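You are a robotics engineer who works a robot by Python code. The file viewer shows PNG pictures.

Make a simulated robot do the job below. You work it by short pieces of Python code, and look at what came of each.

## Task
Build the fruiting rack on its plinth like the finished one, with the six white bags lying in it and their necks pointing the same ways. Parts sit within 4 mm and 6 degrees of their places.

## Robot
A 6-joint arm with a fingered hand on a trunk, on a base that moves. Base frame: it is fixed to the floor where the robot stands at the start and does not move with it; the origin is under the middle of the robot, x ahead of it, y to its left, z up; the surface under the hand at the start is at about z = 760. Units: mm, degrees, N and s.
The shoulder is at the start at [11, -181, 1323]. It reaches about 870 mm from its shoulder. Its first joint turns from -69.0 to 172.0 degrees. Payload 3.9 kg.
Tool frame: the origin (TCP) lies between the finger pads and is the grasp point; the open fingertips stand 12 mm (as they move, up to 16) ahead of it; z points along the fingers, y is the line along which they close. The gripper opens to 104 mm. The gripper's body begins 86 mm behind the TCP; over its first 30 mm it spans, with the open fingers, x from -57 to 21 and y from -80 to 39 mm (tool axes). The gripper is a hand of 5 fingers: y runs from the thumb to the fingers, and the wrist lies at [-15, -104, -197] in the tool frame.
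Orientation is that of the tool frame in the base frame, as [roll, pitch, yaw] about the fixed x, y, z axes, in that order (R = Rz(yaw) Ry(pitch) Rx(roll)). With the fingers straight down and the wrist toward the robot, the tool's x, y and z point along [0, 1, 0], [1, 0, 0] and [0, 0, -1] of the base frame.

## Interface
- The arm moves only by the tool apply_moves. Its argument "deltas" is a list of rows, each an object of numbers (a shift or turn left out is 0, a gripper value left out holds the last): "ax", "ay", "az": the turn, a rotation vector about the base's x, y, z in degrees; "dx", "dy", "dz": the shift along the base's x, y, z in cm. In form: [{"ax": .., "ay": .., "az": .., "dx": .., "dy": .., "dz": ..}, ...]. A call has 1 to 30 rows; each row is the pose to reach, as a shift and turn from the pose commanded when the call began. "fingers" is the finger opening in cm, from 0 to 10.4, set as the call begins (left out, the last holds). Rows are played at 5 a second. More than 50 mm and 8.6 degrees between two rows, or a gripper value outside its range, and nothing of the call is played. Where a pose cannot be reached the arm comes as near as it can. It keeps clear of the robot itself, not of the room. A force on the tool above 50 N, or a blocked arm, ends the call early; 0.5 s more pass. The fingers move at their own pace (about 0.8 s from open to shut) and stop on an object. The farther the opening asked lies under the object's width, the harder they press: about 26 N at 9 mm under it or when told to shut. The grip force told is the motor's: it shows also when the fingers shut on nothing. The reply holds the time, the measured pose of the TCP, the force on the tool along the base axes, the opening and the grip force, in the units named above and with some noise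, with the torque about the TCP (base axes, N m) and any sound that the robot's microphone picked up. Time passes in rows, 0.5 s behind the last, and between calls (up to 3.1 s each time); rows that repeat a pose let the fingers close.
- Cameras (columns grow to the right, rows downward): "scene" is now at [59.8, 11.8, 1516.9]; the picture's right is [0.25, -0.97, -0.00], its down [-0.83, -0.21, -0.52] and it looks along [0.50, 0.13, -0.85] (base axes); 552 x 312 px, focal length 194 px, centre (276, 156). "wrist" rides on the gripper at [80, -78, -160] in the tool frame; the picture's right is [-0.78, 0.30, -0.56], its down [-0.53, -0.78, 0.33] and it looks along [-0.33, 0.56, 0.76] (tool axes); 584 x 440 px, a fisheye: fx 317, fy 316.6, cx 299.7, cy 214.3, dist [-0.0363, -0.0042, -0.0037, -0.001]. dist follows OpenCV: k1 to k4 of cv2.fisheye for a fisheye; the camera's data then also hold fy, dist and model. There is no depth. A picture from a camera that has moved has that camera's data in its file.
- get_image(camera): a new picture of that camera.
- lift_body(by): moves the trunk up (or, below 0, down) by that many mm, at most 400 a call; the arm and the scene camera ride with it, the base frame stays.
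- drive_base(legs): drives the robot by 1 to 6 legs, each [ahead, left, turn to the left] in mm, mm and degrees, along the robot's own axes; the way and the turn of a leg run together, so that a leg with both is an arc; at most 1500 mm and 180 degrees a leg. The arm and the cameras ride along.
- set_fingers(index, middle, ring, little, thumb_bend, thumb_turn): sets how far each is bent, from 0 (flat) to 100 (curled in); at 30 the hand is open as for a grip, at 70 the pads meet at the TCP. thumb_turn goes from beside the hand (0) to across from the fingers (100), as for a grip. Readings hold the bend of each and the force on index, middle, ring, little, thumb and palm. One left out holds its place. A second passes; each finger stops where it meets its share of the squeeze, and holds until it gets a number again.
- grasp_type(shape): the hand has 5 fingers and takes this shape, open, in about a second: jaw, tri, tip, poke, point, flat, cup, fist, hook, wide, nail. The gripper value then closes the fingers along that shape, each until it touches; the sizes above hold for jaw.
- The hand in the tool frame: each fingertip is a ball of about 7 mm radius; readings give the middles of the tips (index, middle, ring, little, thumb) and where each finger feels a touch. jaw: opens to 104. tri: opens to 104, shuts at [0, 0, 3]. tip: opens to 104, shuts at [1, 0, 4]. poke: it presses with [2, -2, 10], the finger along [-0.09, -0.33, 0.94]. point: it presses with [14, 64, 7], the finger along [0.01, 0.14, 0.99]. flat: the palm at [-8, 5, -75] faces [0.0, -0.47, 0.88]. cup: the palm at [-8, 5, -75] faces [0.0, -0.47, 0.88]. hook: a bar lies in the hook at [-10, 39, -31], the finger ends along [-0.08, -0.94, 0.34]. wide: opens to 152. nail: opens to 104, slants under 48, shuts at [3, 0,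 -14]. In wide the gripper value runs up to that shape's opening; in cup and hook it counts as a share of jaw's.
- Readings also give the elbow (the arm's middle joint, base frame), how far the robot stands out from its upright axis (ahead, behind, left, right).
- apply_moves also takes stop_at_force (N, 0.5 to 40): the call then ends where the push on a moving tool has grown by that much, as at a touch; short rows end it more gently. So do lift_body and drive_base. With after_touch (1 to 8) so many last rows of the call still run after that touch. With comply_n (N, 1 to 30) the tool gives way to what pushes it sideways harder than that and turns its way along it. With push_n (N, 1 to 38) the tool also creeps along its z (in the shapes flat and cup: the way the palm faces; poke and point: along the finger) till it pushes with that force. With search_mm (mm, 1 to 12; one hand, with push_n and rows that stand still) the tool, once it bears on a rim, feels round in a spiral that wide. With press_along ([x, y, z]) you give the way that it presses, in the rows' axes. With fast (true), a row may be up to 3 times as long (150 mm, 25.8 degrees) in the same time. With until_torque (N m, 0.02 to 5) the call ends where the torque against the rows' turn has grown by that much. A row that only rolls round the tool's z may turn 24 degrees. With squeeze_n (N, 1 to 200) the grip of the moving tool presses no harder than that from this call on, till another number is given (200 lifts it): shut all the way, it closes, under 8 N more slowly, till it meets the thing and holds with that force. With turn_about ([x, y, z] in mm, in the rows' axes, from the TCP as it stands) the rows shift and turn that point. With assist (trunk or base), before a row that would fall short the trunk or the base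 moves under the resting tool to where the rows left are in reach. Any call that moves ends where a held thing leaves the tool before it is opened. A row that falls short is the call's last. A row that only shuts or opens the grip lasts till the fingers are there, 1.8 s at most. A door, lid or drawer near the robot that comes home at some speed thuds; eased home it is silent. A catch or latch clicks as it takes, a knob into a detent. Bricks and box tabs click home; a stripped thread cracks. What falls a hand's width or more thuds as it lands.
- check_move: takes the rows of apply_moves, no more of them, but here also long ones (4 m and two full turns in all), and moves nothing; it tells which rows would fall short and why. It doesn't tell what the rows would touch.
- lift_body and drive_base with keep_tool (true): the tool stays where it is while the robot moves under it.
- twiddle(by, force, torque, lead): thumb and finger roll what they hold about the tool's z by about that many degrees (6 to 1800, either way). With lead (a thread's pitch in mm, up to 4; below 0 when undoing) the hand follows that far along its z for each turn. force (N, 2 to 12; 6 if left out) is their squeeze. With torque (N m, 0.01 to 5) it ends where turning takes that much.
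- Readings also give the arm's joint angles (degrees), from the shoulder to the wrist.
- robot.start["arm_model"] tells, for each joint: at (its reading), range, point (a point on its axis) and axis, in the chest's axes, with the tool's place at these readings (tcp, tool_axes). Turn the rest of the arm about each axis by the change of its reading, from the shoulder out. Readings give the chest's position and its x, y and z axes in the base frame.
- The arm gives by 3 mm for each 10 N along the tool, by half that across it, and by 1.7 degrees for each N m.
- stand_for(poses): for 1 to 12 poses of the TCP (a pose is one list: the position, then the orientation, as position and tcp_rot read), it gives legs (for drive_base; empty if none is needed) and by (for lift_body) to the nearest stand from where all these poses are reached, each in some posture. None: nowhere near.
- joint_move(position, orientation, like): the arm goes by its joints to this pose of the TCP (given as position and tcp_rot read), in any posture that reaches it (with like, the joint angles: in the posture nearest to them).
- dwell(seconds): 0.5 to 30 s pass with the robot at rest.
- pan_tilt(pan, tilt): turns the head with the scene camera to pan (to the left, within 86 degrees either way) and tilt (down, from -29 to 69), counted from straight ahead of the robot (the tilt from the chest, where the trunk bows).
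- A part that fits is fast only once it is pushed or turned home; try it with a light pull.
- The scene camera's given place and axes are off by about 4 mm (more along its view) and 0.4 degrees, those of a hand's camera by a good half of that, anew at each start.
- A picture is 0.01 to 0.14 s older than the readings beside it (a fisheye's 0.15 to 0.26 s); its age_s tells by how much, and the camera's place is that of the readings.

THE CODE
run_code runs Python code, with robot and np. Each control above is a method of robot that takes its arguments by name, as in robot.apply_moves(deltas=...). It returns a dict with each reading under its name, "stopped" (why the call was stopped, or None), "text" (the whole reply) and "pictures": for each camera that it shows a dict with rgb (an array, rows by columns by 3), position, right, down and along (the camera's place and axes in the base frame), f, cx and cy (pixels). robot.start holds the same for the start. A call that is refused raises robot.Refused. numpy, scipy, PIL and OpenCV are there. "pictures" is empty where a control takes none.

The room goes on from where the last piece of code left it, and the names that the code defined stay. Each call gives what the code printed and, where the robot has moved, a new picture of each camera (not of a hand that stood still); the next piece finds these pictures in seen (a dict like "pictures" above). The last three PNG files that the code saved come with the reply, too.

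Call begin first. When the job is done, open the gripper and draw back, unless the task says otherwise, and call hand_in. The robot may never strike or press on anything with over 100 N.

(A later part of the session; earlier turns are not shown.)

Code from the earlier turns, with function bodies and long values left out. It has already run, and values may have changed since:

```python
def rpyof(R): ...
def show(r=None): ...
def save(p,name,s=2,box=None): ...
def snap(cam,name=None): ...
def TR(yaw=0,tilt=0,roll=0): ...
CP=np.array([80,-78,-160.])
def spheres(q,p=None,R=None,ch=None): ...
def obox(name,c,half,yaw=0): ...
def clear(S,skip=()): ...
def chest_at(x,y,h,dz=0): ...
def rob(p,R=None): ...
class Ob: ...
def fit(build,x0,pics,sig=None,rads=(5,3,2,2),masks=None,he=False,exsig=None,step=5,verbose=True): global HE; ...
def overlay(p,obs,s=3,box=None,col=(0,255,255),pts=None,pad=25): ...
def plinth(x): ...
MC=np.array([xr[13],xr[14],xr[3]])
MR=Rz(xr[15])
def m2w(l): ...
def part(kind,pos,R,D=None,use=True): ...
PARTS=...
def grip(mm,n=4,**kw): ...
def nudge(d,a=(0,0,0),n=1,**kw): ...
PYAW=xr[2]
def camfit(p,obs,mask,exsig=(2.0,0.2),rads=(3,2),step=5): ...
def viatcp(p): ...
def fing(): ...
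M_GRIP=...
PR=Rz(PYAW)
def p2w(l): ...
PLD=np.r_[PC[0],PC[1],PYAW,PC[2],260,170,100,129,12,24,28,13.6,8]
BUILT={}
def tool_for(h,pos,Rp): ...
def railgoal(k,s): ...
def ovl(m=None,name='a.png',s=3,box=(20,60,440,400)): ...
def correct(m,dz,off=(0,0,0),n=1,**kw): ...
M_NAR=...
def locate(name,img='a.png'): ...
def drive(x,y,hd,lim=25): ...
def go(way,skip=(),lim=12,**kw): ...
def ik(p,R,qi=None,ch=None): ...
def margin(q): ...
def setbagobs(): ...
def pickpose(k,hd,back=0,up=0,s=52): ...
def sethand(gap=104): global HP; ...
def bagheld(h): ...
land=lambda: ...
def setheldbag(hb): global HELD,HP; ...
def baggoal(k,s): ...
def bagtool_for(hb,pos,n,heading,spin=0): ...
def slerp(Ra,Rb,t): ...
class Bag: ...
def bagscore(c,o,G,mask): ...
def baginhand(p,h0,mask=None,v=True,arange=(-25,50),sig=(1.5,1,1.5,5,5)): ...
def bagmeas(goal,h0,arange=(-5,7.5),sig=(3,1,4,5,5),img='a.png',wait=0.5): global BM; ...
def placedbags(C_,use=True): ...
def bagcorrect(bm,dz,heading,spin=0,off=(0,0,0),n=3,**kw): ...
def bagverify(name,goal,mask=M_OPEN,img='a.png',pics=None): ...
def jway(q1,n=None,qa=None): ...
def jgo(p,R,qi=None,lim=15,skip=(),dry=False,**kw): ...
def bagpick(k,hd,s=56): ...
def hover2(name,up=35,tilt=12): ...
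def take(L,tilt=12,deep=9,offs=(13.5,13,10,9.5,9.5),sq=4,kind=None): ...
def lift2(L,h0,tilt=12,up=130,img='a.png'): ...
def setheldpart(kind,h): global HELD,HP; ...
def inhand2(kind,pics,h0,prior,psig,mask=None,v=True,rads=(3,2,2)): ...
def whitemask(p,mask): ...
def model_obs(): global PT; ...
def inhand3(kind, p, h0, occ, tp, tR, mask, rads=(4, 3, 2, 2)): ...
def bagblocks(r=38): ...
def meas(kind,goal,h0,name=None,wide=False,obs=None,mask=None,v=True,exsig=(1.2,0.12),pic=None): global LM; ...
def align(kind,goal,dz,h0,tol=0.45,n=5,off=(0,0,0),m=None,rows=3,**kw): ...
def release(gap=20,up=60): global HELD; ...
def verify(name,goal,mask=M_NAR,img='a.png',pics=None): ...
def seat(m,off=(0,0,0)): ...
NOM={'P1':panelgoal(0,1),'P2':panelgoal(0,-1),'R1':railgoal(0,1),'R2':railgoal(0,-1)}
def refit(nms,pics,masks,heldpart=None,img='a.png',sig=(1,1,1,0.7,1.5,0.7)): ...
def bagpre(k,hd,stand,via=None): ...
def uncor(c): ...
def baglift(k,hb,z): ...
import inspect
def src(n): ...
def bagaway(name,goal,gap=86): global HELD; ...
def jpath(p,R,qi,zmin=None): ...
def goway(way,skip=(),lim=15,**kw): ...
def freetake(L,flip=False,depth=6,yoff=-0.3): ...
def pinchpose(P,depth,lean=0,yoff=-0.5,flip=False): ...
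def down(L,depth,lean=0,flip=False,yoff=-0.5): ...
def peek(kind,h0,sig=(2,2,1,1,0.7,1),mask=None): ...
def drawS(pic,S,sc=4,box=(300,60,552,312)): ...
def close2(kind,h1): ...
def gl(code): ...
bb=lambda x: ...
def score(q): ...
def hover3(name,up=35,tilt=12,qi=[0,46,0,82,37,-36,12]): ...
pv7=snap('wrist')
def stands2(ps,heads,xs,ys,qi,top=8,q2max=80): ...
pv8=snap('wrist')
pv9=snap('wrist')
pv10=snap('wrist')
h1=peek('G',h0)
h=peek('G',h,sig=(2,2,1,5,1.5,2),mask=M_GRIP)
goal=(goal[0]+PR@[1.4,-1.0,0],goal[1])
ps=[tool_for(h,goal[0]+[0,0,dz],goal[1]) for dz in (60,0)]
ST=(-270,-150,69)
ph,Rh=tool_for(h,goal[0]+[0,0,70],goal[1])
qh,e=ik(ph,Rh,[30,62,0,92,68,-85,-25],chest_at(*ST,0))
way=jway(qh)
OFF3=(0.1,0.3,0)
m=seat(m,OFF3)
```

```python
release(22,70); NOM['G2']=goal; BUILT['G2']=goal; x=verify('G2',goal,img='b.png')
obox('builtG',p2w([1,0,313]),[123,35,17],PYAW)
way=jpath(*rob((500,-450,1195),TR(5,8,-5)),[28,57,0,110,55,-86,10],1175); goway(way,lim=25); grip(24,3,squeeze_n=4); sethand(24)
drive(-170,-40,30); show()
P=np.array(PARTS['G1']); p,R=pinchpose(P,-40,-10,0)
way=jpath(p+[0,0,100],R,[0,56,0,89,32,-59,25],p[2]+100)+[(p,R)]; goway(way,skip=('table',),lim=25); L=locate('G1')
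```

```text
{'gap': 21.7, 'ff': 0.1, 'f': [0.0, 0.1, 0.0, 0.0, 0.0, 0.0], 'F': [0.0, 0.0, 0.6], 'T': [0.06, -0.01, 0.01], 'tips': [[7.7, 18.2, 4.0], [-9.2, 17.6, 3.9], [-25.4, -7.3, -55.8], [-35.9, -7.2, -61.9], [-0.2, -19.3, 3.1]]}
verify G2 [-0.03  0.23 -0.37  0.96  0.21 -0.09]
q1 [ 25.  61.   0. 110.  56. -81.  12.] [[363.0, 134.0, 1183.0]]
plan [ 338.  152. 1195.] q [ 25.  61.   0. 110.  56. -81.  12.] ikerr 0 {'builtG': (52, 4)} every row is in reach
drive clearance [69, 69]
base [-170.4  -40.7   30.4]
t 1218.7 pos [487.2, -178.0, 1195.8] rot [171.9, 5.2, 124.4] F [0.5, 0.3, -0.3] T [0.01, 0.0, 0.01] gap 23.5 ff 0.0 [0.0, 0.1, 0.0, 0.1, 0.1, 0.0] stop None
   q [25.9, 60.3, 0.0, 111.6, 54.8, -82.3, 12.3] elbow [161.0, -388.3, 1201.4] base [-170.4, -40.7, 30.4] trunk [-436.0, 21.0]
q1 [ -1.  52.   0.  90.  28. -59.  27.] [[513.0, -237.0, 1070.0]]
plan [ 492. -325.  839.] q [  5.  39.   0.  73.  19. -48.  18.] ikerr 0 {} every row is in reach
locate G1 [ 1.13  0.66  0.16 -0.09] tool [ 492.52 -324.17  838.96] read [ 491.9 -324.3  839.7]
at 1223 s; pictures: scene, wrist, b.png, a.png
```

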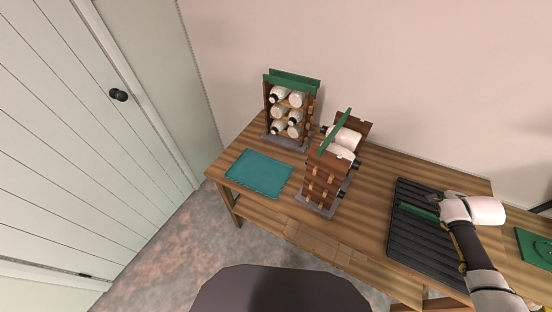

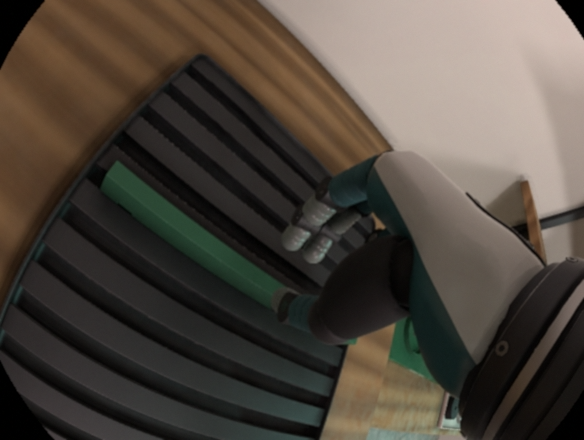

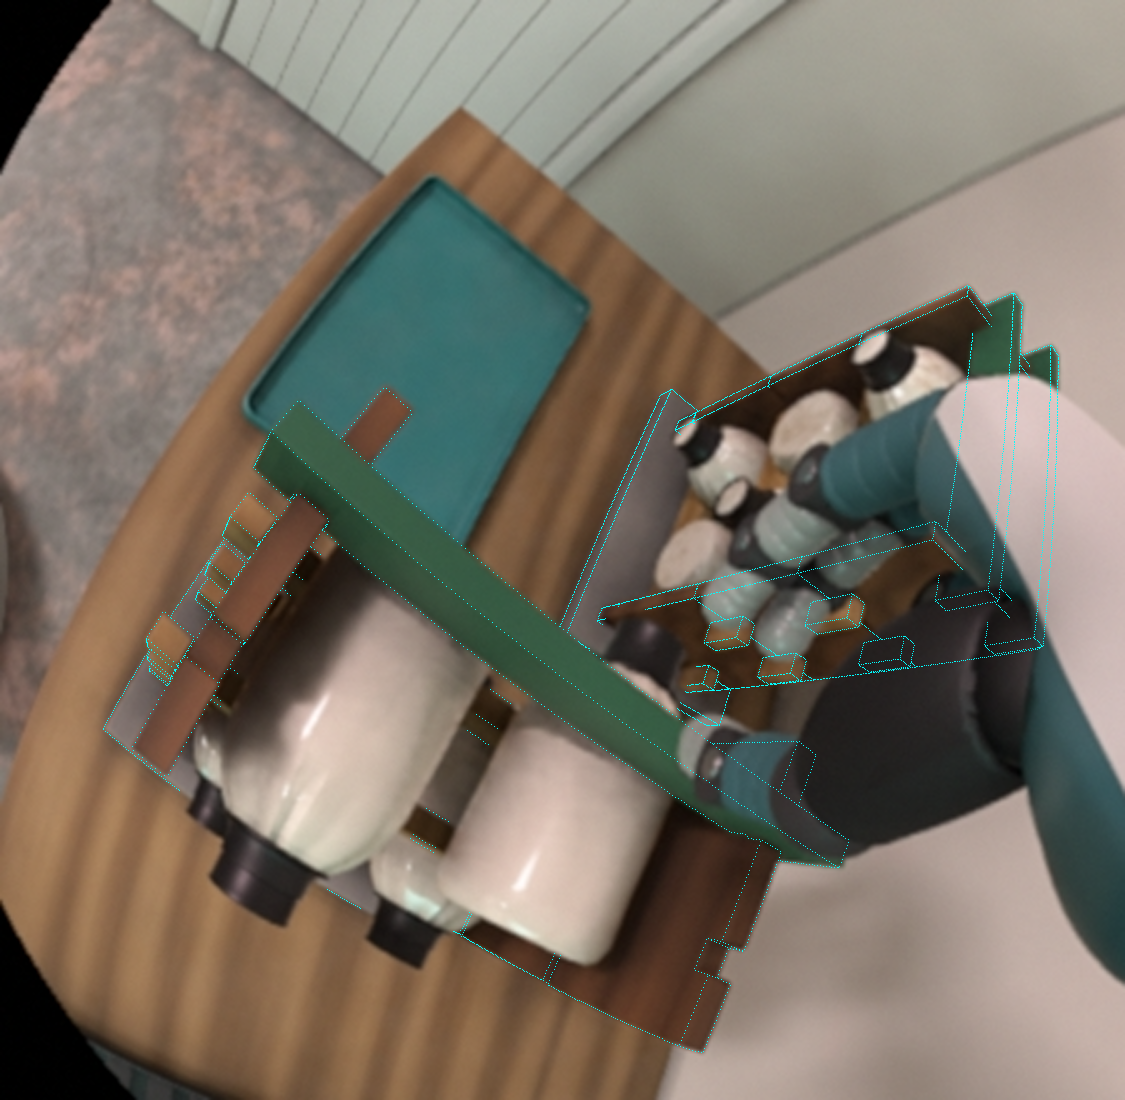

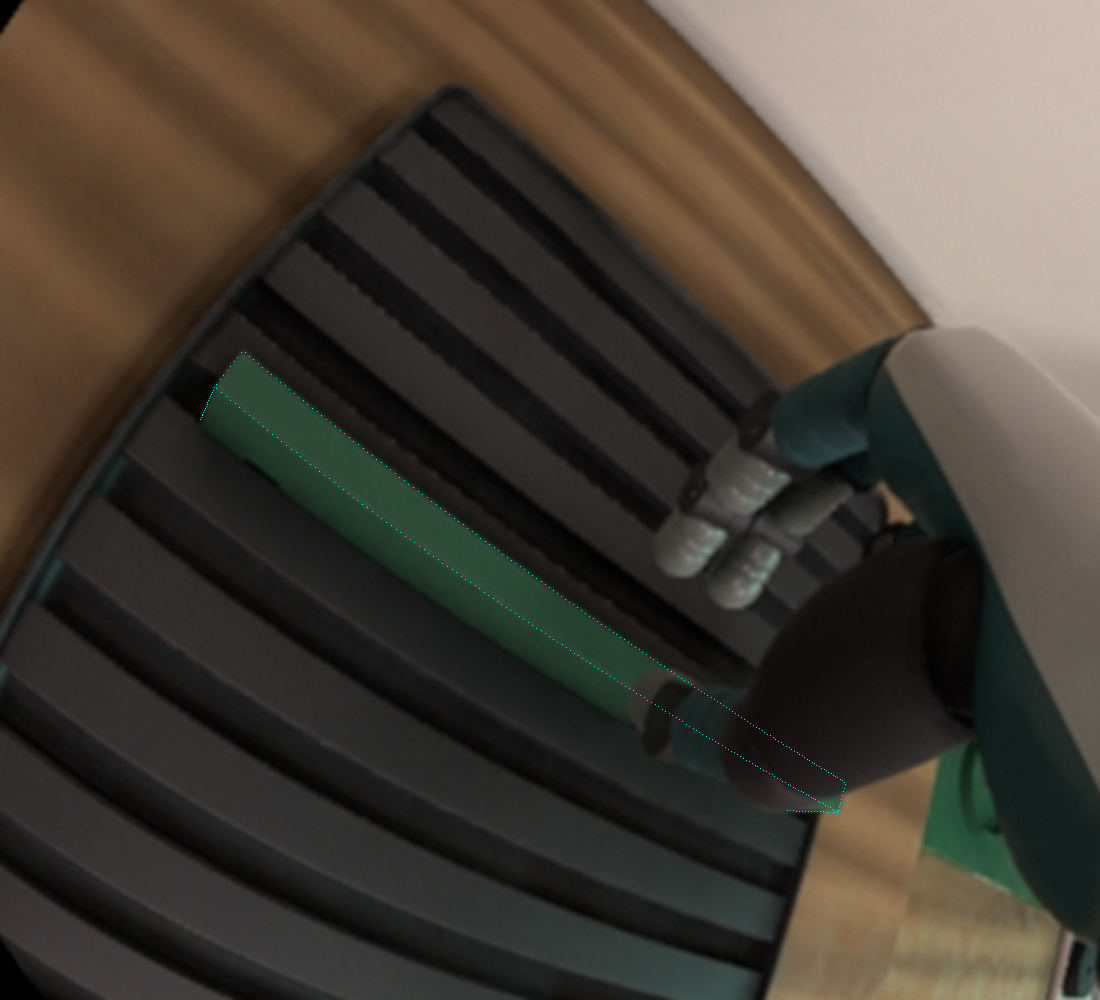

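```python
h0=down(L,7,-10,yoff=0.3); h1=peek('G',h0,sig=(2,2,0.5,0.3,0.5,1))
```

```text
down None [493.0, -323.5, 792.2] [ 492.88 -324.55  792.01] {'gap': 23.5, 'ff': 0.0, 'f': [0.0, 0.1, 0.0, 0.1, 0.0, 0.0], 'F': [0.0, 1.0, 0.7], 'T': [-0.01, 0.01, -0.03], 'tips': [[7.8, 18.4, 3.6], [-8.9, 19.2, 3.8], [-25.4, -7.3, -55.8], [-35.9, -7.2, -61.9], [0.2, -19.4, 3.2]]}
peek [-1.2   0.5  -7.24 -0.6  10.14  0.13] expected [-1.82  0.3  -6.84  0.   10.   -0.  ]
at 1226 s; pictures: scene, wrist, a.png
```

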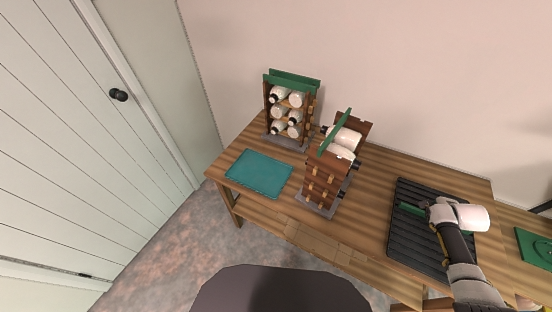

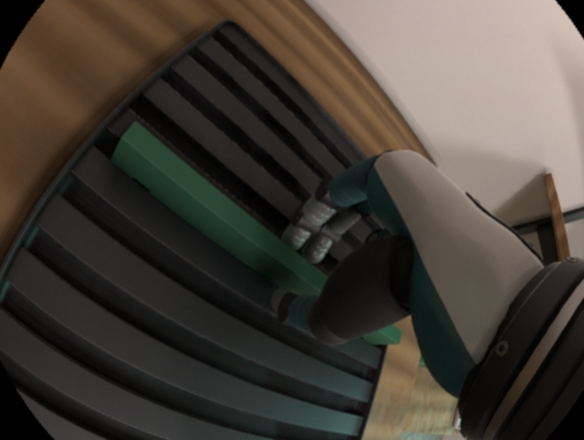

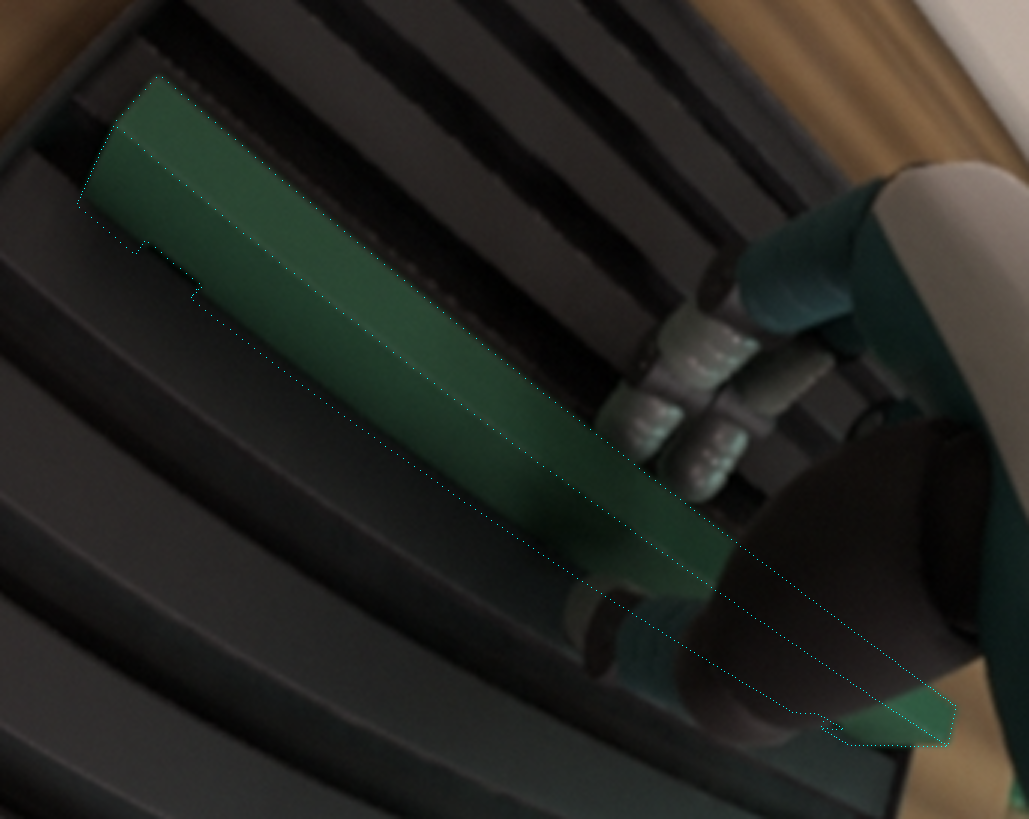

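```python
r=nudge((0,0,-2),n=2,stop_at_force=2); assert not r['stopped']; h1=h1+np.r_[-0.35,0,-2,0,0,0]
h=close2('G',h1)
del PARTS['G1']; sethand(12); setheldpart('G',h)
nudge((0,0,100),n=5); h=peek('G',h,sig=(2,2,1,5,1.5,2),mask=M_GRIP); print(fing()); HPR=h.copy()
goal=railgoal(3,-1); goal=(goal[0]+PR@[1.4,-0.7,0],goal[1])
ps=[tool_for(h,goal[0]+[0,0,dz],goal[1]) for dz in (70,0)]
stands2(ps,(55,62,70,78),range(-340,-140,40),range(-380,0,50),[25,60,0,95,70,-80,-30],top=6);
```

```text
[68.0, 67.0, 95.0, 96.0, 67.0, 100.0] {'gap': 9.5, 'ff': 3.4, 'f': [1.7, 1.8, 0.0, 0.0, 3.4, 0.1], 'F': [-0.6, -0.6, -0.2], 'T': [0.01, 0.0, 0.02], 'tips': [[6.4, 11.2, 2.0], [-9.8, 12.2, 2.6], [-25.4, -7.3, -55.8], [-35.9, -7.2, -61.9], [0.5, -12.3, 3.8]]} [[7.3, 7.2, 2.6], [-9.2, 6.0, 3.1], None, None, [0.2, -4.4, 2.7]]
peek [-1.07  0.96 -8.46 -4.93  9.4   0.95] expected [-1.55  0.5  -9.24 -0.6  10.14  0.13]
[1.8, 2.1, 0.1, 0.0, 3.9, 0.0]
None {'gap': 9.5, 'ff': 3.5, 'f': [1.9, 1.9, 0.1, 0.0, 3.7, 0.1], 'F': [-1.5, -0.7, -1.3], 'T': [-0.02, -0.01, -0.02], 'tips': [[6.4, 11.2, 2.0], [-10.9, 11.9, 3.0], [-25.4, -7.3, -55.8], [-35.9, -7.2, -61.9], [0.8, -11.6, 3.3]]}
peek [-2.3   0.15 -9.94 -1.24 10.13  0.54] expected [-1.07  0.96 -8.46 -4.93  9.4   0.95]
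peek [ -2.38   0.03 -10.08  -1.58  10.01   0.69] expected [-2.3   0.15 -9.94 -1.24 10.13  0.54]
{'gap': 9.5, 'ff': 4.4, 'f': [2.0, 1.8, 0.1, 0.0, 3.8, 0.1], 'F': [0.2, 0.4, 0.1], 'T': [0.0, -0.02, -0.02], 'tips': [[6.4, 11.2, 2.0], [-10.9, 11.9, 3.0], [-25.4, -7.3, -55.8], [-35.9, -7.2, -61.9], [-0.2, -10.8, 3.8]]}
28 ((-260, -130, 62), [[29, 65, 100, 74, -87, -21], [18, 66, 101, 73, -75, -22]])
27 ((-300, -280, 78), [[40, 62, 79, 62, -88, -27], [28, 63, 80, 65, -77, -26]])
27 ((-220, -80, 55), [[27, 63, 110, 75, -88, -18], [16, 63, 110, 72, -77, -20]])
26 ((-300, -380, 78), [[68, 40, 48, 33, -88, -42], [59, 40, 50, 37, -81, -41]])
26 ((-180, -230, 70), [[26, 62, 112, 65, -89, -4], [14, 62, 112, 61, -78, -4]])
26 ((-300, -30, 55), [[33, 65, 92, 79, -89, -34], [21, 66, 92, 80, -77, -36]])
at 1233 s; pictures: scene, wrist, a.png
```

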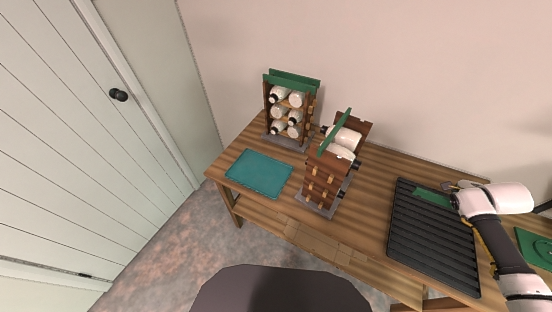

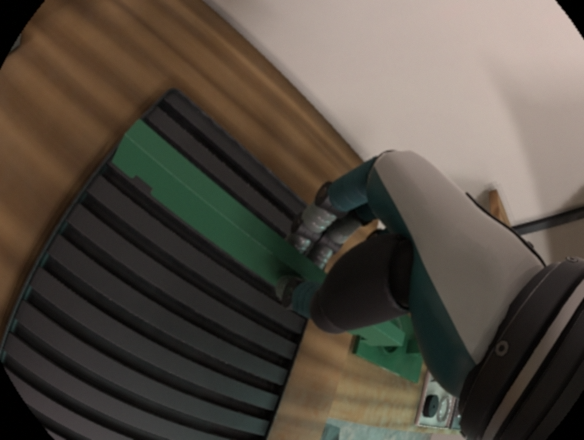

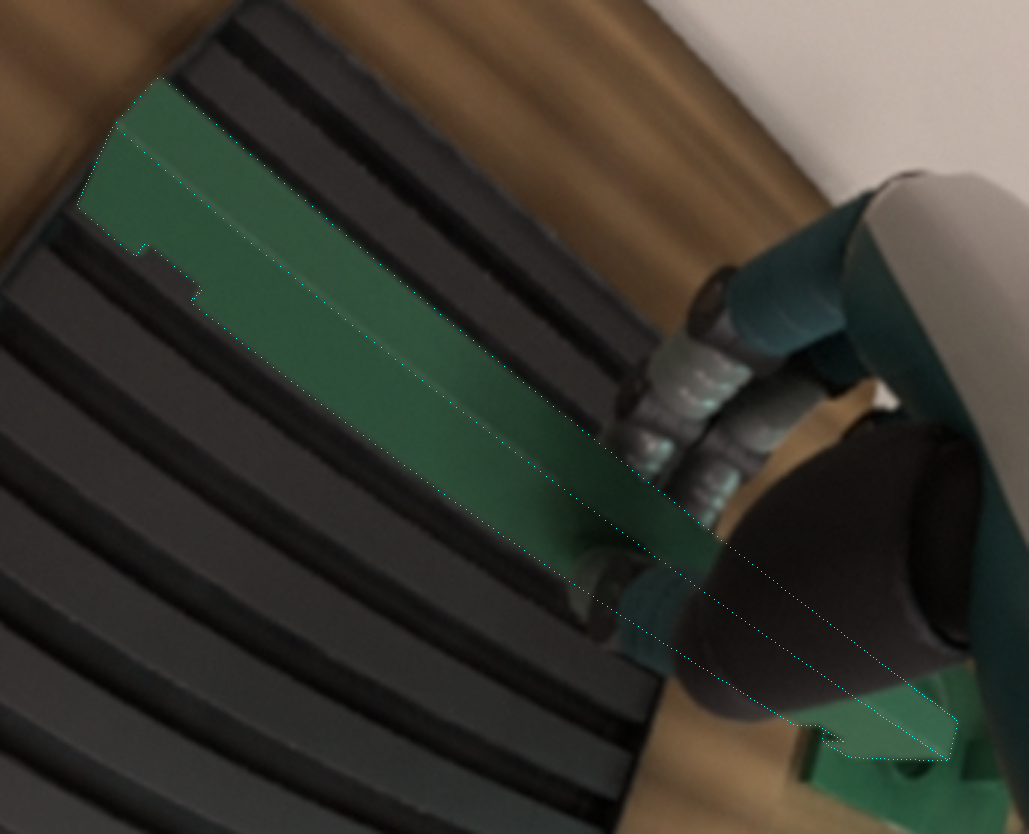

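```python
way=jpath(*rob((490,-470,1190),TR(15,0,-10)),[30,58,0,105,60,-88,-5],892); goway(way,lim=30)
drive(-260,-140,63); show()
ph,Rh=tool_for(h,goal[0]+[0,0,68],goal[1])
way=jpath(ph,Rh,[29,65,0,100,74,-87,-21],ph[2]); goway(way,lim=20)
m=meas('G',goal,h); ovl(); show()
```

```text
q1 [ 33.  56.   0. 104.  57. -93.  -6.] [[517.0, -246.0, 1048.0]]
plan [ 490. -198. 1190.] q [ 33.  56.   0. 104.  57. -93.  -6.] ikerr 0 {} every row is in reach
drive clearance [52, 52]
base [-259.2 -138.    63. ]
t 1239.8 pos [382.6, 85.0, 1191.5] rot [179.9, 9.8, 168.1] F [-0.6, -0.4, -0.1] T [0.02, 0.0, -0.02] gap 9.4 ff 4.1 [1.9, 1.7, 0.1, 0.0, 3.6, 0.0] stop None
   q [33.6, 55.8, 0.0, 104.8, 57.0, -93.4, -5.7] elbow [205.9, -222.4, 1197.8] base [-259.2, -138.0, 63.0] trunk [-436.0, 21.0]
q1 [ 26.  66.   0. 101.  74. -84. -20.] [[385.0, 72.0, 1180.0]]
plan [ 391.   59. 1169.] q [ 26.  66.   0. 101.  74. -84. -20.] ikerr 0 {'builtP2': (50, 22), 'builtG': (32, 20)} every row is in reach
h [-1.92  1.   -8.87 -1.41  9.3   1.26] | err ends [-0.07  1.7  63.98] [-0.11 -1.49 66.7 ] rot [-0.01 -0.78 -0.91] F [0.4, 0.2, 0.2] cam shift [ 0.81 -1.17 -0.52]
t 1242.3 pos [390.3, 59.5, 1168.6] rot [-178.5, 10.0, -178.8] F [0.4, 0.2, 0.2] T [0.01, 0.0, 0.0] gap 9.4 ff 3.8 [1.9, 1.7, 0.1, 0.1, 3.6, 0.1] stop None
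   q [25.9, 66.6, 0.0, 102.0, 73.5, -83.4, -18.5] elbow [215.3, -273.7, 1229.8] base [-259.2, -138.0, 63.0] trunk [-436.0, 21.0]
at 1242 s; pictures: scene, wrist, a.png
```

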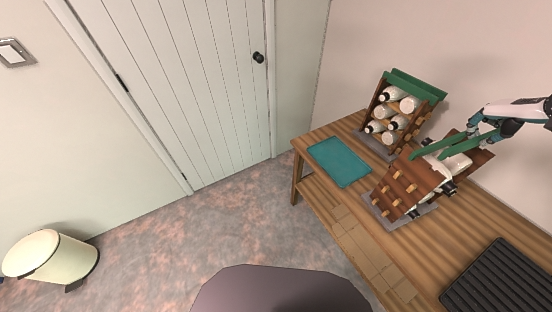

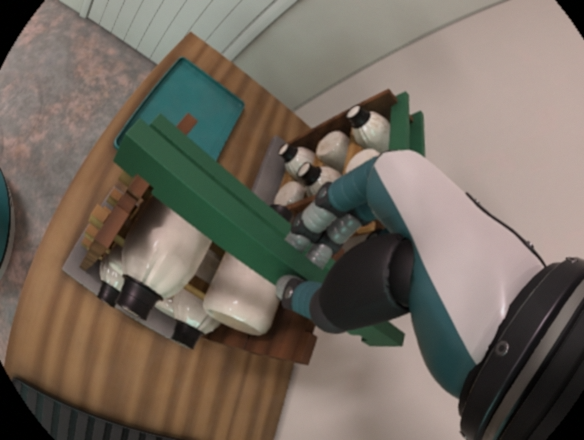

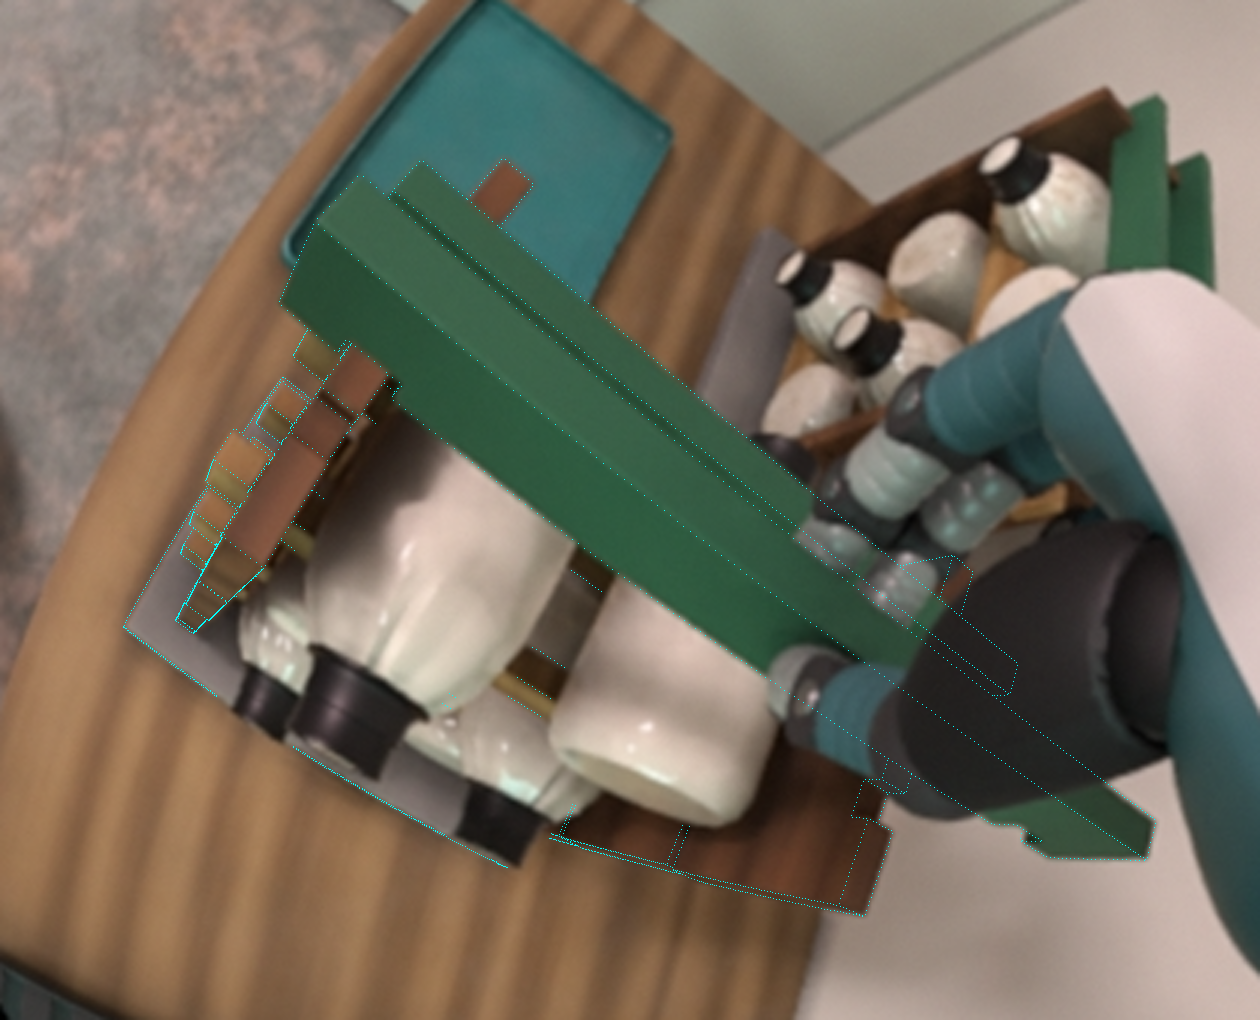

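```python
HPR=m['h'].copy(); OFF3=(0.0,0.1,0)
correct(m,22,OFF3,n=4,stop_at_force=3); m=align('G',goal,21,m['h'],tol=0.8,n=3,off=OFF3); ovl()
```

```text
h [-2.08  1.14 -8.66 -1.22  9.29  1.25] | err ends [-0.11 -0.14 22.9 ] [-0.11  0.11 22.29] rot [-0.38  0.17  0.07] F [0.0, 0.5, -0.5] cam shift [ 0.67 -0.77 -0.87]
h [-1.93  1.25 -8.53 -1.14  9.21  1.3 ] | err ends [ 0.57  0.48 20.66] [ 0.57  0.45 20.81] rot [-0.03 -0.04 -0.01] F [-0.4, -0.8, 0.2] cam shift [-0.02 -1.4  -0.98]
at 1247 s; pictures: scene, wrist, a.png
```

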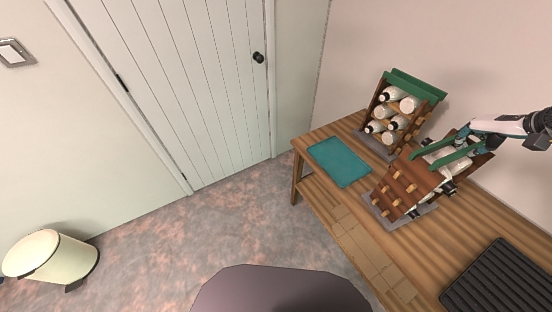

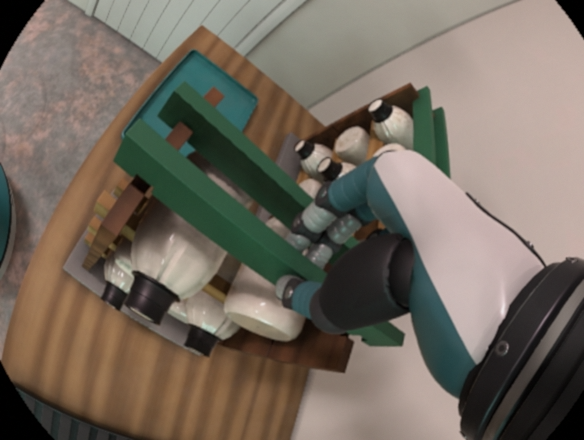

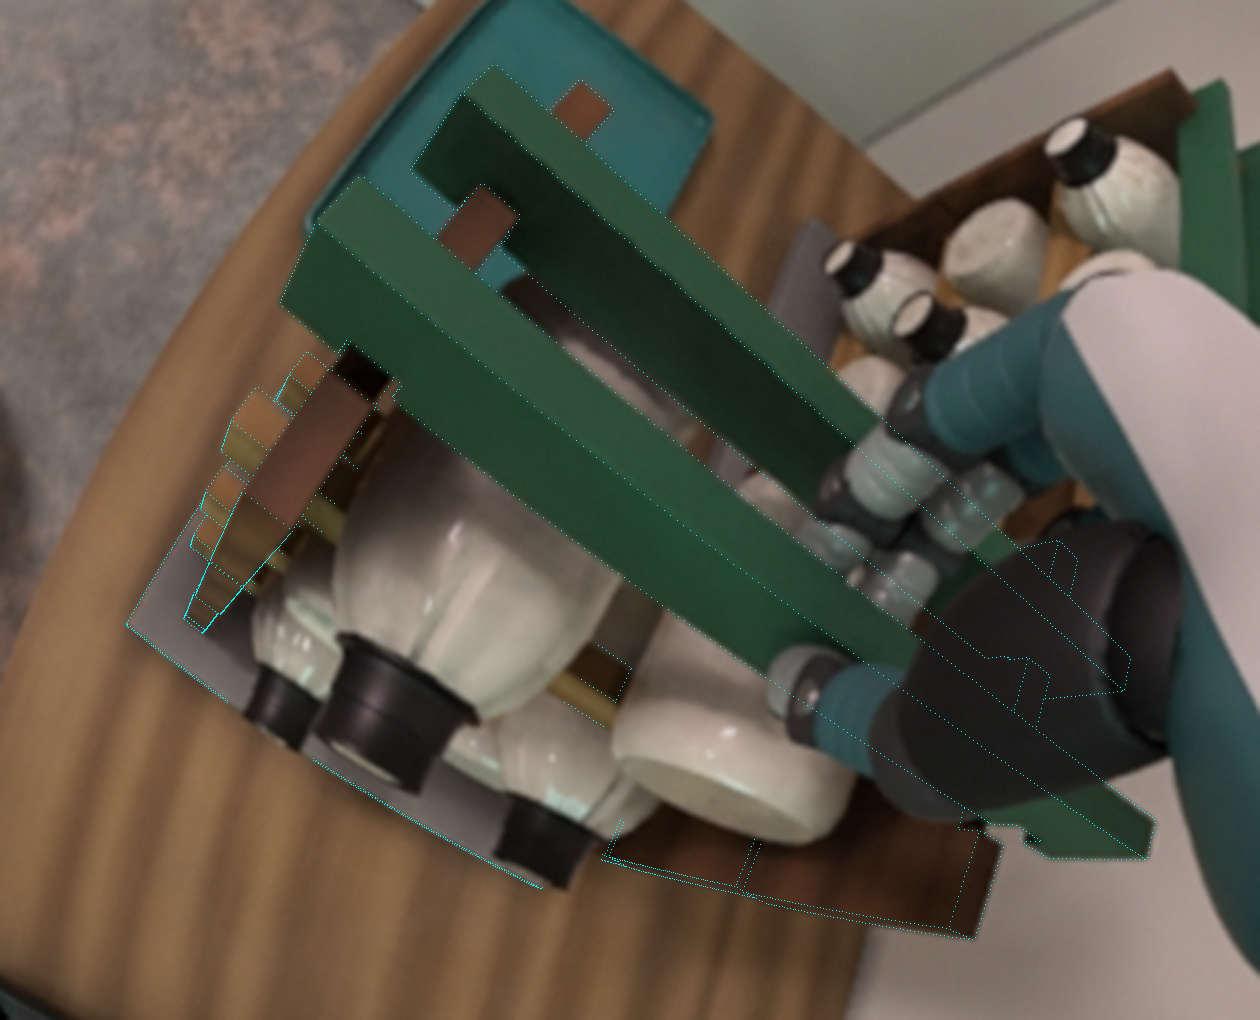

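```python
m=seat(m,OFF3); ovl()
```

```text
drop: free []
h [-2.07  1.17 -8.62 -1.01  9.27  1.25] | err ends [-0.02 -0.49 10.53] [-0.02 -0.32 10.5 ] rot [-0.15  0.01  0.05] F [-0.1, -0.5, -0.5] cam shift [ 0.9  -0.94 -1.22]
drop: stopped in row 6: the force on the tool  []
h [-1.78  1.05 -8.59 -1.64  8.86  1.6 ] | err ends [-0.16  0.97 -1.39] [-0.17  0.    0.07] rot [ 0.53 -0.42 -0.28] F [-0.1, -1.5, 0.4] cam shift [ 1.11 -1.97 -0.12]
{'gap': 9.4, 'ff': 3.6, 'f': [2.0, 1.8, 0.0, 0.0, 4.2, 0.0], 'F': [-0.1, -1.5, 0.4], 'T': [0.0, 0.0, 0.02], 'tips': [[6.4, 11.2, 2.0], [-10.9, 11.9, 3.0], [-25.4, -7.3, -55.8], [-35.9, -7.2, -61.9], [-0.2, -10.8, 3.8]]}
at 1251 s; pictures: scene, wrist, a.png
```

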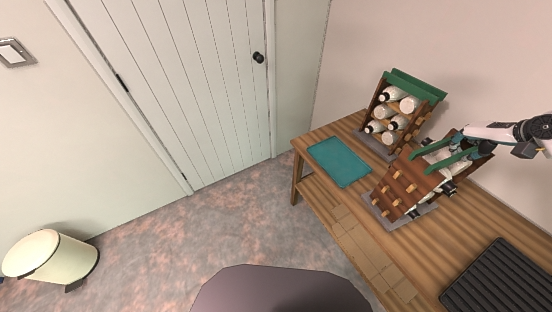

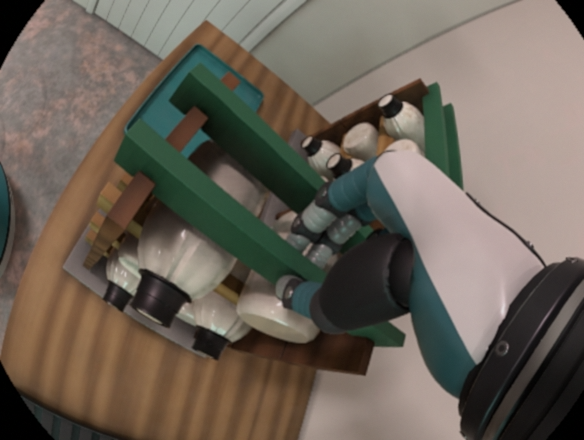

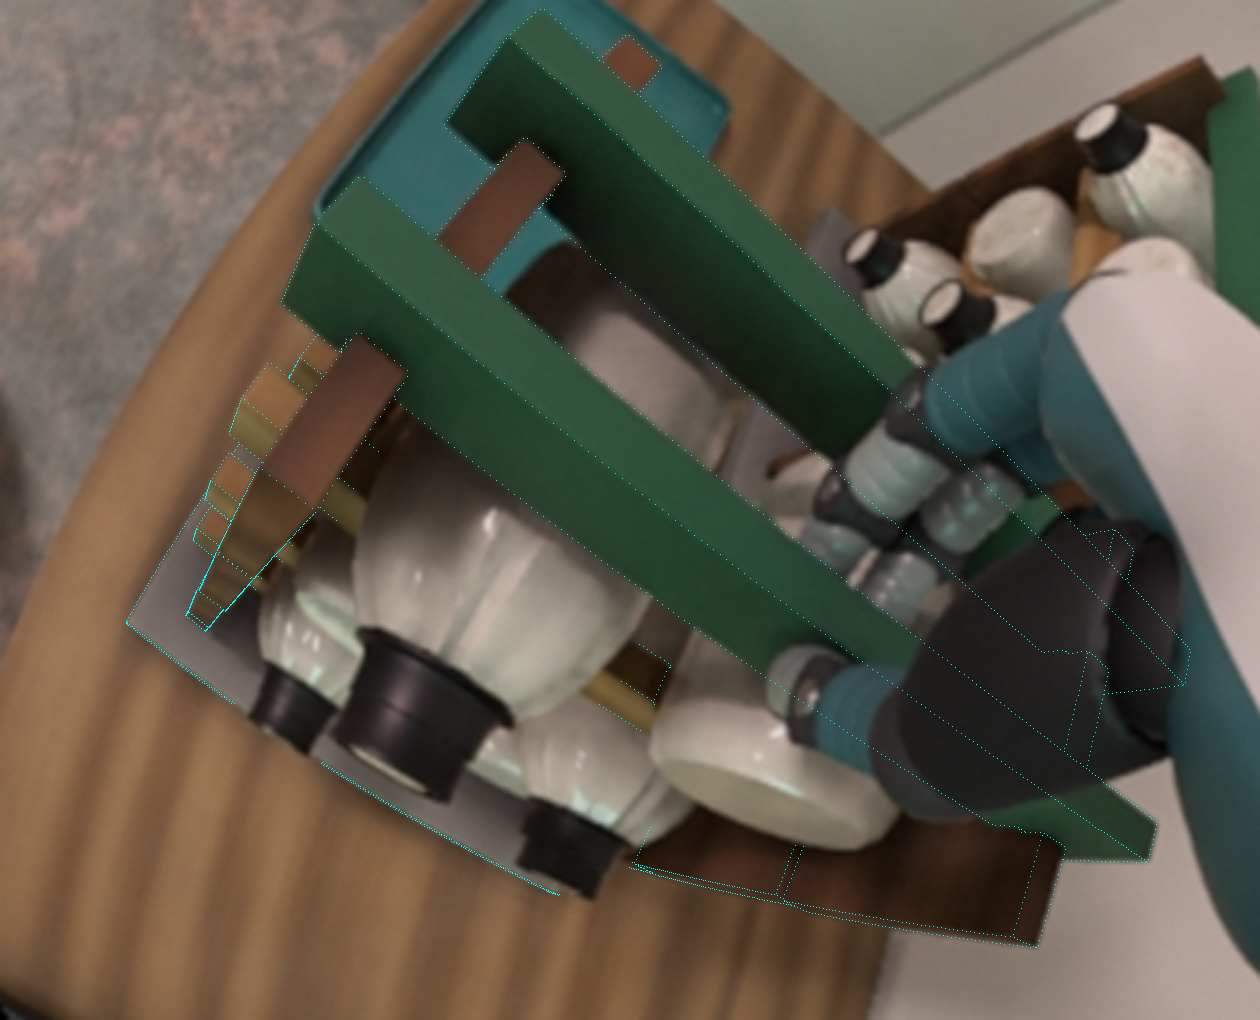

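```python
release(21,70); NOM['G1']=goal; BUILT['G1']=goal; x=verify('G1',goal); VP=[snap('wrist')]
def views(tgt,xs,ys,zs,hds,tls,rls=(0,),qi=[20,50,0,100,50,-70,0],clr=50):
    out=[]
    for x_ in xs:
      for y_ in ys:
        for z_ in zs:
          for hd in hds:
            for tl in tls:
              for rl in rls:
                R=TR(hd,tl,rl); p=np.array([x_,y_,z_],float)
                C_=p+R@CP; d=tgt-C_; dt=R.T@d/np.linalg.norm(d); el=np.degrees(np.arcsin(-d[2]/np.linalg.norm(d)))
                u=dt@np.array([-0.78,0.30,-0.56]); v=dt@np.array([-0.53,-0.78,0.33]); a=dt@np.array([-0.33,0.56,0.76])
                th=np.arccos(a); rr=np.hypot(u,v); U,V=299.7+317*th*u/rr,214.3+317*th*v/rr
                if not(140<U<215 and 130<V<260): continue
                q,e=ik(p,R,qi)
                if e>1 or margin(q)<18 or q[1]>72 or abs(q[5])<18: continue
                if min(v[0] for v in clear(spheres(q,p,R)).values())<clr: continue
                out.append((round(el),round(np.degrees(np.arctan2(d[1],d[0]))),round(np.linalg.norm(d)),(x_,y_,z_,hd,tl,rl),(round(U),round(V)),np.round(q).astype(int).tolist()))
    out.sort(); return out
o=views(p2w([0,0,160]),(200,300,400),(-260,-180,-100),(900,980,1060),(30,50,70,90),(10,30,50),(0,20))
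for a in o[:14]: print(a)
```

```text
{'gap': 20.4, 'ff': 0.1, 'f': [0.0, 0.0, 0.0, 0.0, 0.0, 0.1], 'F': [0.1, 0.0, -0.9], 'T': [-0.02, -0.01, 0.01], 'tips': [[8.5, 16.9, 4.1], [-8.8, 17.8, 4.1], [-25.4, -7.3, -55.8], [-35.9, -7.2, -61.9], [0.4, -18.3, 3.4]]}
verify G1 [ 0.07 -0.06 -0.91  0.7   0.04 -0.05]
(2, 68, 342, (400, -100, 900, 50, 50, 20), (200, 148), [-26, 47, 0, 62, 21, 50, 42])
(2, 72, 417, (400, -180, 900, 50, 50, 20), (180, 138), [-32, 49, 0, 53, 24, 62, 45])
at 1255 s; pictures: scene, wrist, a.png
```

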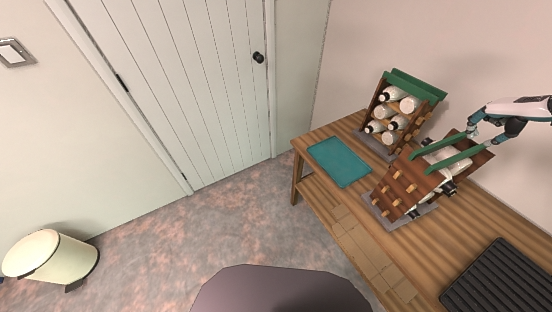

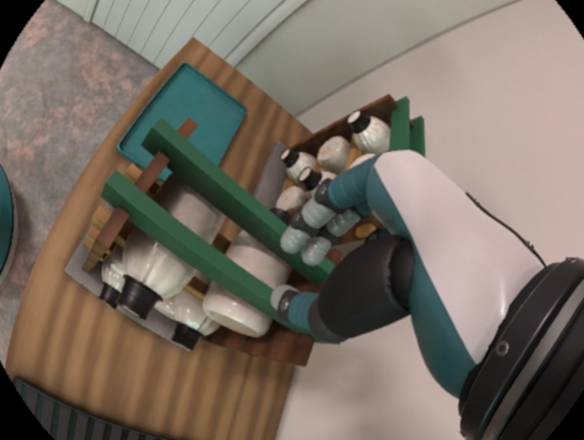

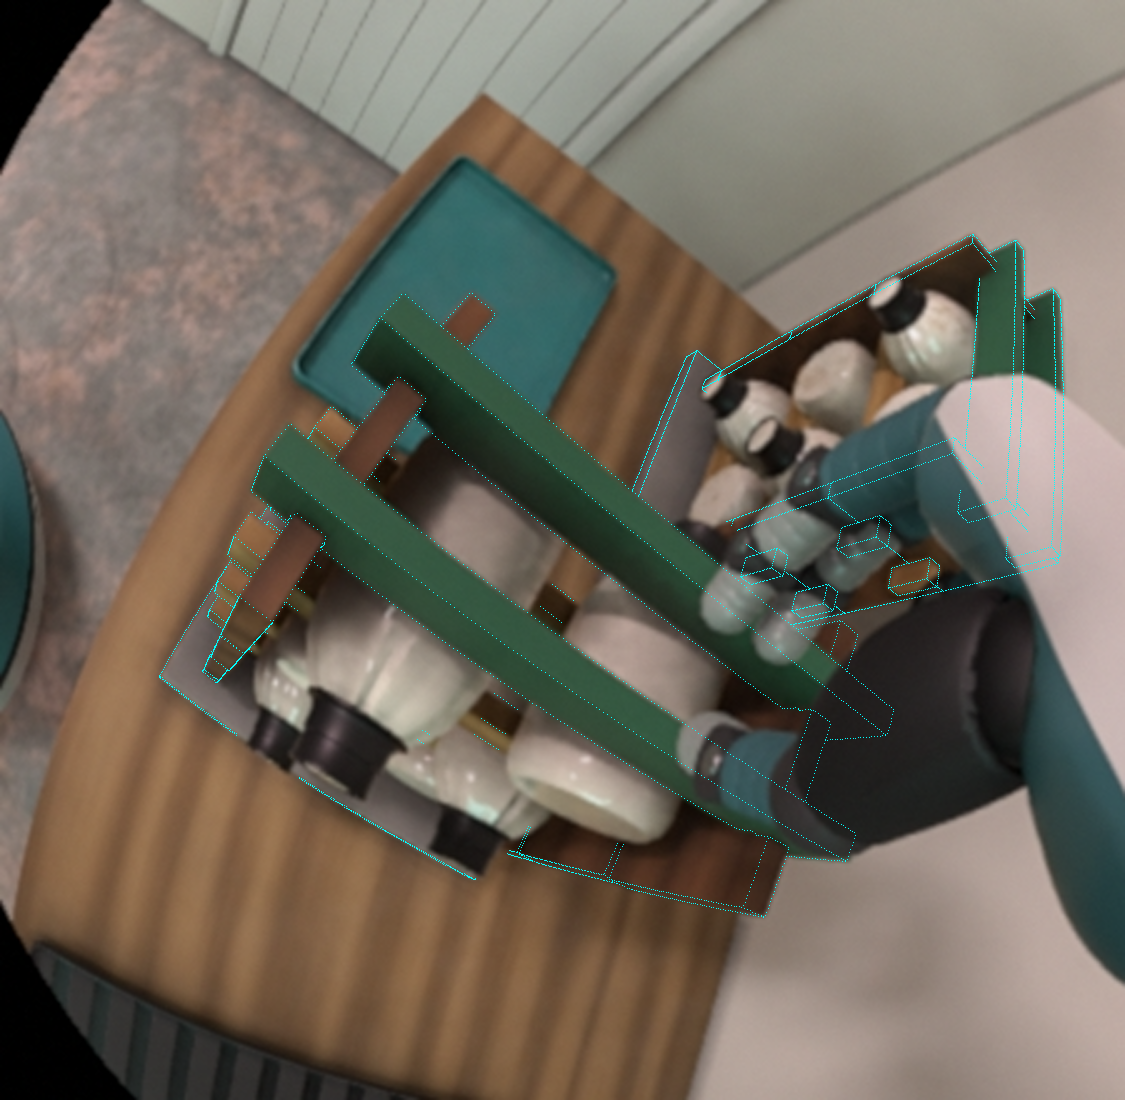

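```python
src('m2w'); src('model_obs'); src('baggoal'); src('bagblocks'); print(MC,rpyof(MR))
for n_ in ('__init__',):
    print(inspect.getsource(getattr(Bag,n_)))
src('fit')
```

```text
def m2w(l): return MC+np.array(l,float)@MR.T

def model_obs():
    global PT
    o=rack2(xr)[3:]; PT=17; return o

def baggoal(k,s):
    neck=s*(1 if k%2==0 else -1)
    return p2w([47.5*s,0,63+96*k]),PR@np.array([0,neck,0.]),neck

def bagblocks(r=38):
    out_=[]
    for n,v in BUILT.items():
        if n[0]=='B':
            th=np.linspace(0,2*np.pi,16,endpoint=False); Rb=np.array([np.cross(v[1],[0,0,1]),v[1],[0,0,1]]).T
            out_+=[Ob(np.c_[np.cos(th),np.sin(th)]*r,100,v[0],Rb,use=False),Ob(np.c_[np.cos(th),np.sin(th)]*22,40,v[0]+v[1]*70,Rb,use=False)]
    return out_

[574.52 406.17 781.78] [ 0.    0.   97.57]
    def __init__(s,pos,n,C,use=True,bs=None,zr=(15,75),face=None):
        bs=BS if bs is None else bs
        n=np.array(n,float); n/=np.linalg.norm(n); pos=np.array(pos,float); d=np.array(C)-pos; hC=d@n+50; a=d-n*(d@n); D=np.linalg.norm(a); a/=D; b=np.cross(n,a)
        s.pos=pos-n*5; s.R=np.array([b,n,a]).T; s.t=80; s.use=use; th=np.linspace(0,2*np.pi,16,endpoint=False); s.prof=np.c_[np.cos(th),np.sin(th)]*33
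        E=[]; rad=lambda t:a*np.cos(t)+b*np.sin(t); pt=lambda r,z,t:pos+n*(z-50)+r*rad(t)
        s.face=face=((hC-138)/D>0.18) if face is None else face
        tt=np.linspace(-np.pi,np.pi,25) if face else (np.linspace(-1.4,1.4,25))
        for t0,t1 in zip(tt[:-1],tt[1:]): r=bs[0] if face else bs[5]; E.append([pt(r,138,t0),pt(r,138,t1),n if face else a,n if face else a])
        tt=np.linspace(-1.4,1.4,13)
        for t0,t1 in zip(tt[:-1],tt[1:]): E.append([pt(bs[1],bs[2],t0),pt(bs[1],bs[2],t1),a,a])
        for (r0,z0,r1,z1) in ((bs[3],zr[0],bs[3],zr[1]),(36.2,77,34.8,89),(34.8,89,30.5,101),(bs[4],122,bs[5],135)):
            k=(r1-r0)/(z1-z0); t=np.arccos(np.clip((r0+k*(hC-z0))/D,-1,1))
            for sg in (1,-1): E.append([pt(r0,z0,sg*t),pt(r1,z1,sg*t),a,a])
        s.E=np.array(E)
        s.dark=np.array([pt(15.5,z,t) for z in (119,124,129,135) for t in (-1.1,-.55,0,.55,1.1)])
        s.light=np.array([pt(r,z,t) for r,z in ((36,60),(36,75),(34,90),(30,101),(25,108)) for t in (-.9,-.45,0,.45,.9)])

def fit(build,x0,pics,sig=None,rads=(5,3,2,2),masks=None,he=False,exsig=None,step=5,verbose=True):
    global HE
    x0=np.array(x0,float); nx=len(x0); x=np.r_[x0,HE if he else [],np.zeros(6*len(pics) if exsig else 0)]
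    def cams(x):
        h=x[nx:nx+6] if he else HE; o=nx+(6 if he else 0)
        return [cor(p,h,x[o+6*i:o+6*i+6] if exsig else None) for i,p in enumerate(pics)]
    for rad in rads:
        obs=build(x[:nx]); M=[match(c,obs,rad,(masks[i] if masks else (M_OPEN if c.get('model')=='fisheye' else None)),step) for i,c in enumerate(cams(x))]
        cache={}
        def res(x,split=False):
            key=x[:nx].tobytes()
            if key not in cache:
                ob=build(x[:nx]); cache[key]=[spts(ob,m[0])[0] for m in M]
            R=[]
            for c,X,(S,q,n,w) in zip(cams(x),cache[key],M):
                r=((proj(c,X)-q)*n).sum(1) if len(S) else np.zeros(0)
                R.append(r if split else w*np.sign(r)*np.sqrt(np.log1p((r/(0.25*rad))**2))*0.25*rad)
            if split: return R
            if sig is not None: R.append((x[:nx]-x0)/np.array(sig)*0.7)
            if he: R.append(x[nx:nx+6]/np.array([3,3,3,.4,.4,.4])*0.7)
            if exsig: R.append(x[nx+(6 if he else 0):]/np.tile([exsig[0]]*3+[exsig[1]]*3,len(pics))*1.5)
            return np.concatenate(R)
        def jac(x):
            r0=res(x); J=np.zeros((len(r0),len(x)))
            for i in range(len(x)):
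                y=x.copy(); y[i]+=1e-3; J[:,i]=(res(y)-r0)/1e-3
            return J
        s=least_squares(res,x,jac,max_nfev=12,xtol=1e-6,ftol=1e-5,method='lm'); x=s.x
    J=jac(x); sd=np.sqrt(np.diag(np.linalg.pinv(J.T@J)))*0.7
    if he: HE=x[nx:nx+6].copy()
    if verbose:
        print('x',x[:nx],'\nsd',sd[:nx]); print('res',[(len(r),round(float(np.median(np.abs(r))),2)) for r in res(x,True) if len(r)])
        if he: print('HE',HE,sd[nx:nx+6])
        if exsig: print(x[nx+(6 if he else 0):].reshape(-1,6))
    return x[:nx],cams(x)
at 1255 s; pictures: none, as the robot has not moved
```

```python
KS_=[(0,1),(0,-1),(1,1),(1,-1),(2,1),(2,-1)]
def rackbags(which,x,C_,faces=None):
    out=[]
    for i,(k,s) in enumerate(KS_):
        nk=s*(1 if k%2==0 else -1); T,Rr=(p2w,PR) if which=='mine' else (m2w,MR)
        xo=(0,0.3,1.0)[k] if which=='mine' else 0
        out.append(Bag(T([47.5*s+xo,nk*x[i],63+96*k]),Rr@np.array([0,nk,0.]),C_,face=None if faces is None else faces[i]))
    return out
RES={'mine':[],'model':[]}; ims=[]
for nm,pp_,G in (('pv8',pv8,False),('pv9',pv9,False),('pv10',pv10,False),('VP',VP[0],True),('pv7',pv7,False)):
    wood=plinth(PLD)+[part(n,v[0],v[1]) for n,v in BUILT.items() if n[0] in 'RP'+('G' if G else '') and not(nm=='pv7' and n=='P6')]
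    c=camfit(viatcp(pp_),wood+bagblocks(39)+model_obs(),M_NAR,exsig=(1.0,0.1),rads=(4,3,2),step=5); pc=uncor(c)
    occ=[Ob(o.prof,o.t,o.pos,o.R,False) for o in wood+model_obs()]; allb=[]
    for which in ('mine','model'):
        faces=[b_.face for b_ in rackbags(which,np.zeros(6),c['position'])]
        bld=lambda x:rackbags(which,x,c['position'],faces)+occ
        x,_=fit(bld,np.zeros(6),[pc],sig=[4]*6,masks=[M_NAR],rads=(4,3,2),step=2,verbose=False)
        print(nm,which,x); RES[which].append(x); allb+=rackbags(which,x,c['position'],faces)
    ims.append(overlay(c,allb+occ,2.5,(0,0,450,440)))
save(ims[0],'a.png',1); save(ims[1],'b.png',1); save(ims[2],'c.png',1)
```

```text
pv8 mine [-1.33  0.   -0.   -0.28  0.08  0.23]
pv8 model [-0.9   0.    0.   -1.52 -0.41 -0.  ]
pv9 mine [-1.07 -0.    1.96  0.09 -0.14 -0.  ]
pv9 model [ 0.    0.    0.   -0.19  0.    0.  ]
pv10 mine [-1.11  0.91  0.39 -0.01 -0.42  1.83]
pv10 model [-0.12  0.    0.   -0.03 -1.08  0.  ]
VP mine [-0.    0.91  0.53 -0.    0.41  1.31]
VP model [-0.72  0.    0.   -1.34 -0.55  0.  ]
pv7 mine [-1.2   1.21 -2.55  0.01  0.51 -1.2 ]
pv7 model [ 0.    0.    0.   -0.78  0.    0.  ]
at 1255 s; pictures: a.png, b.png, c.png
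```

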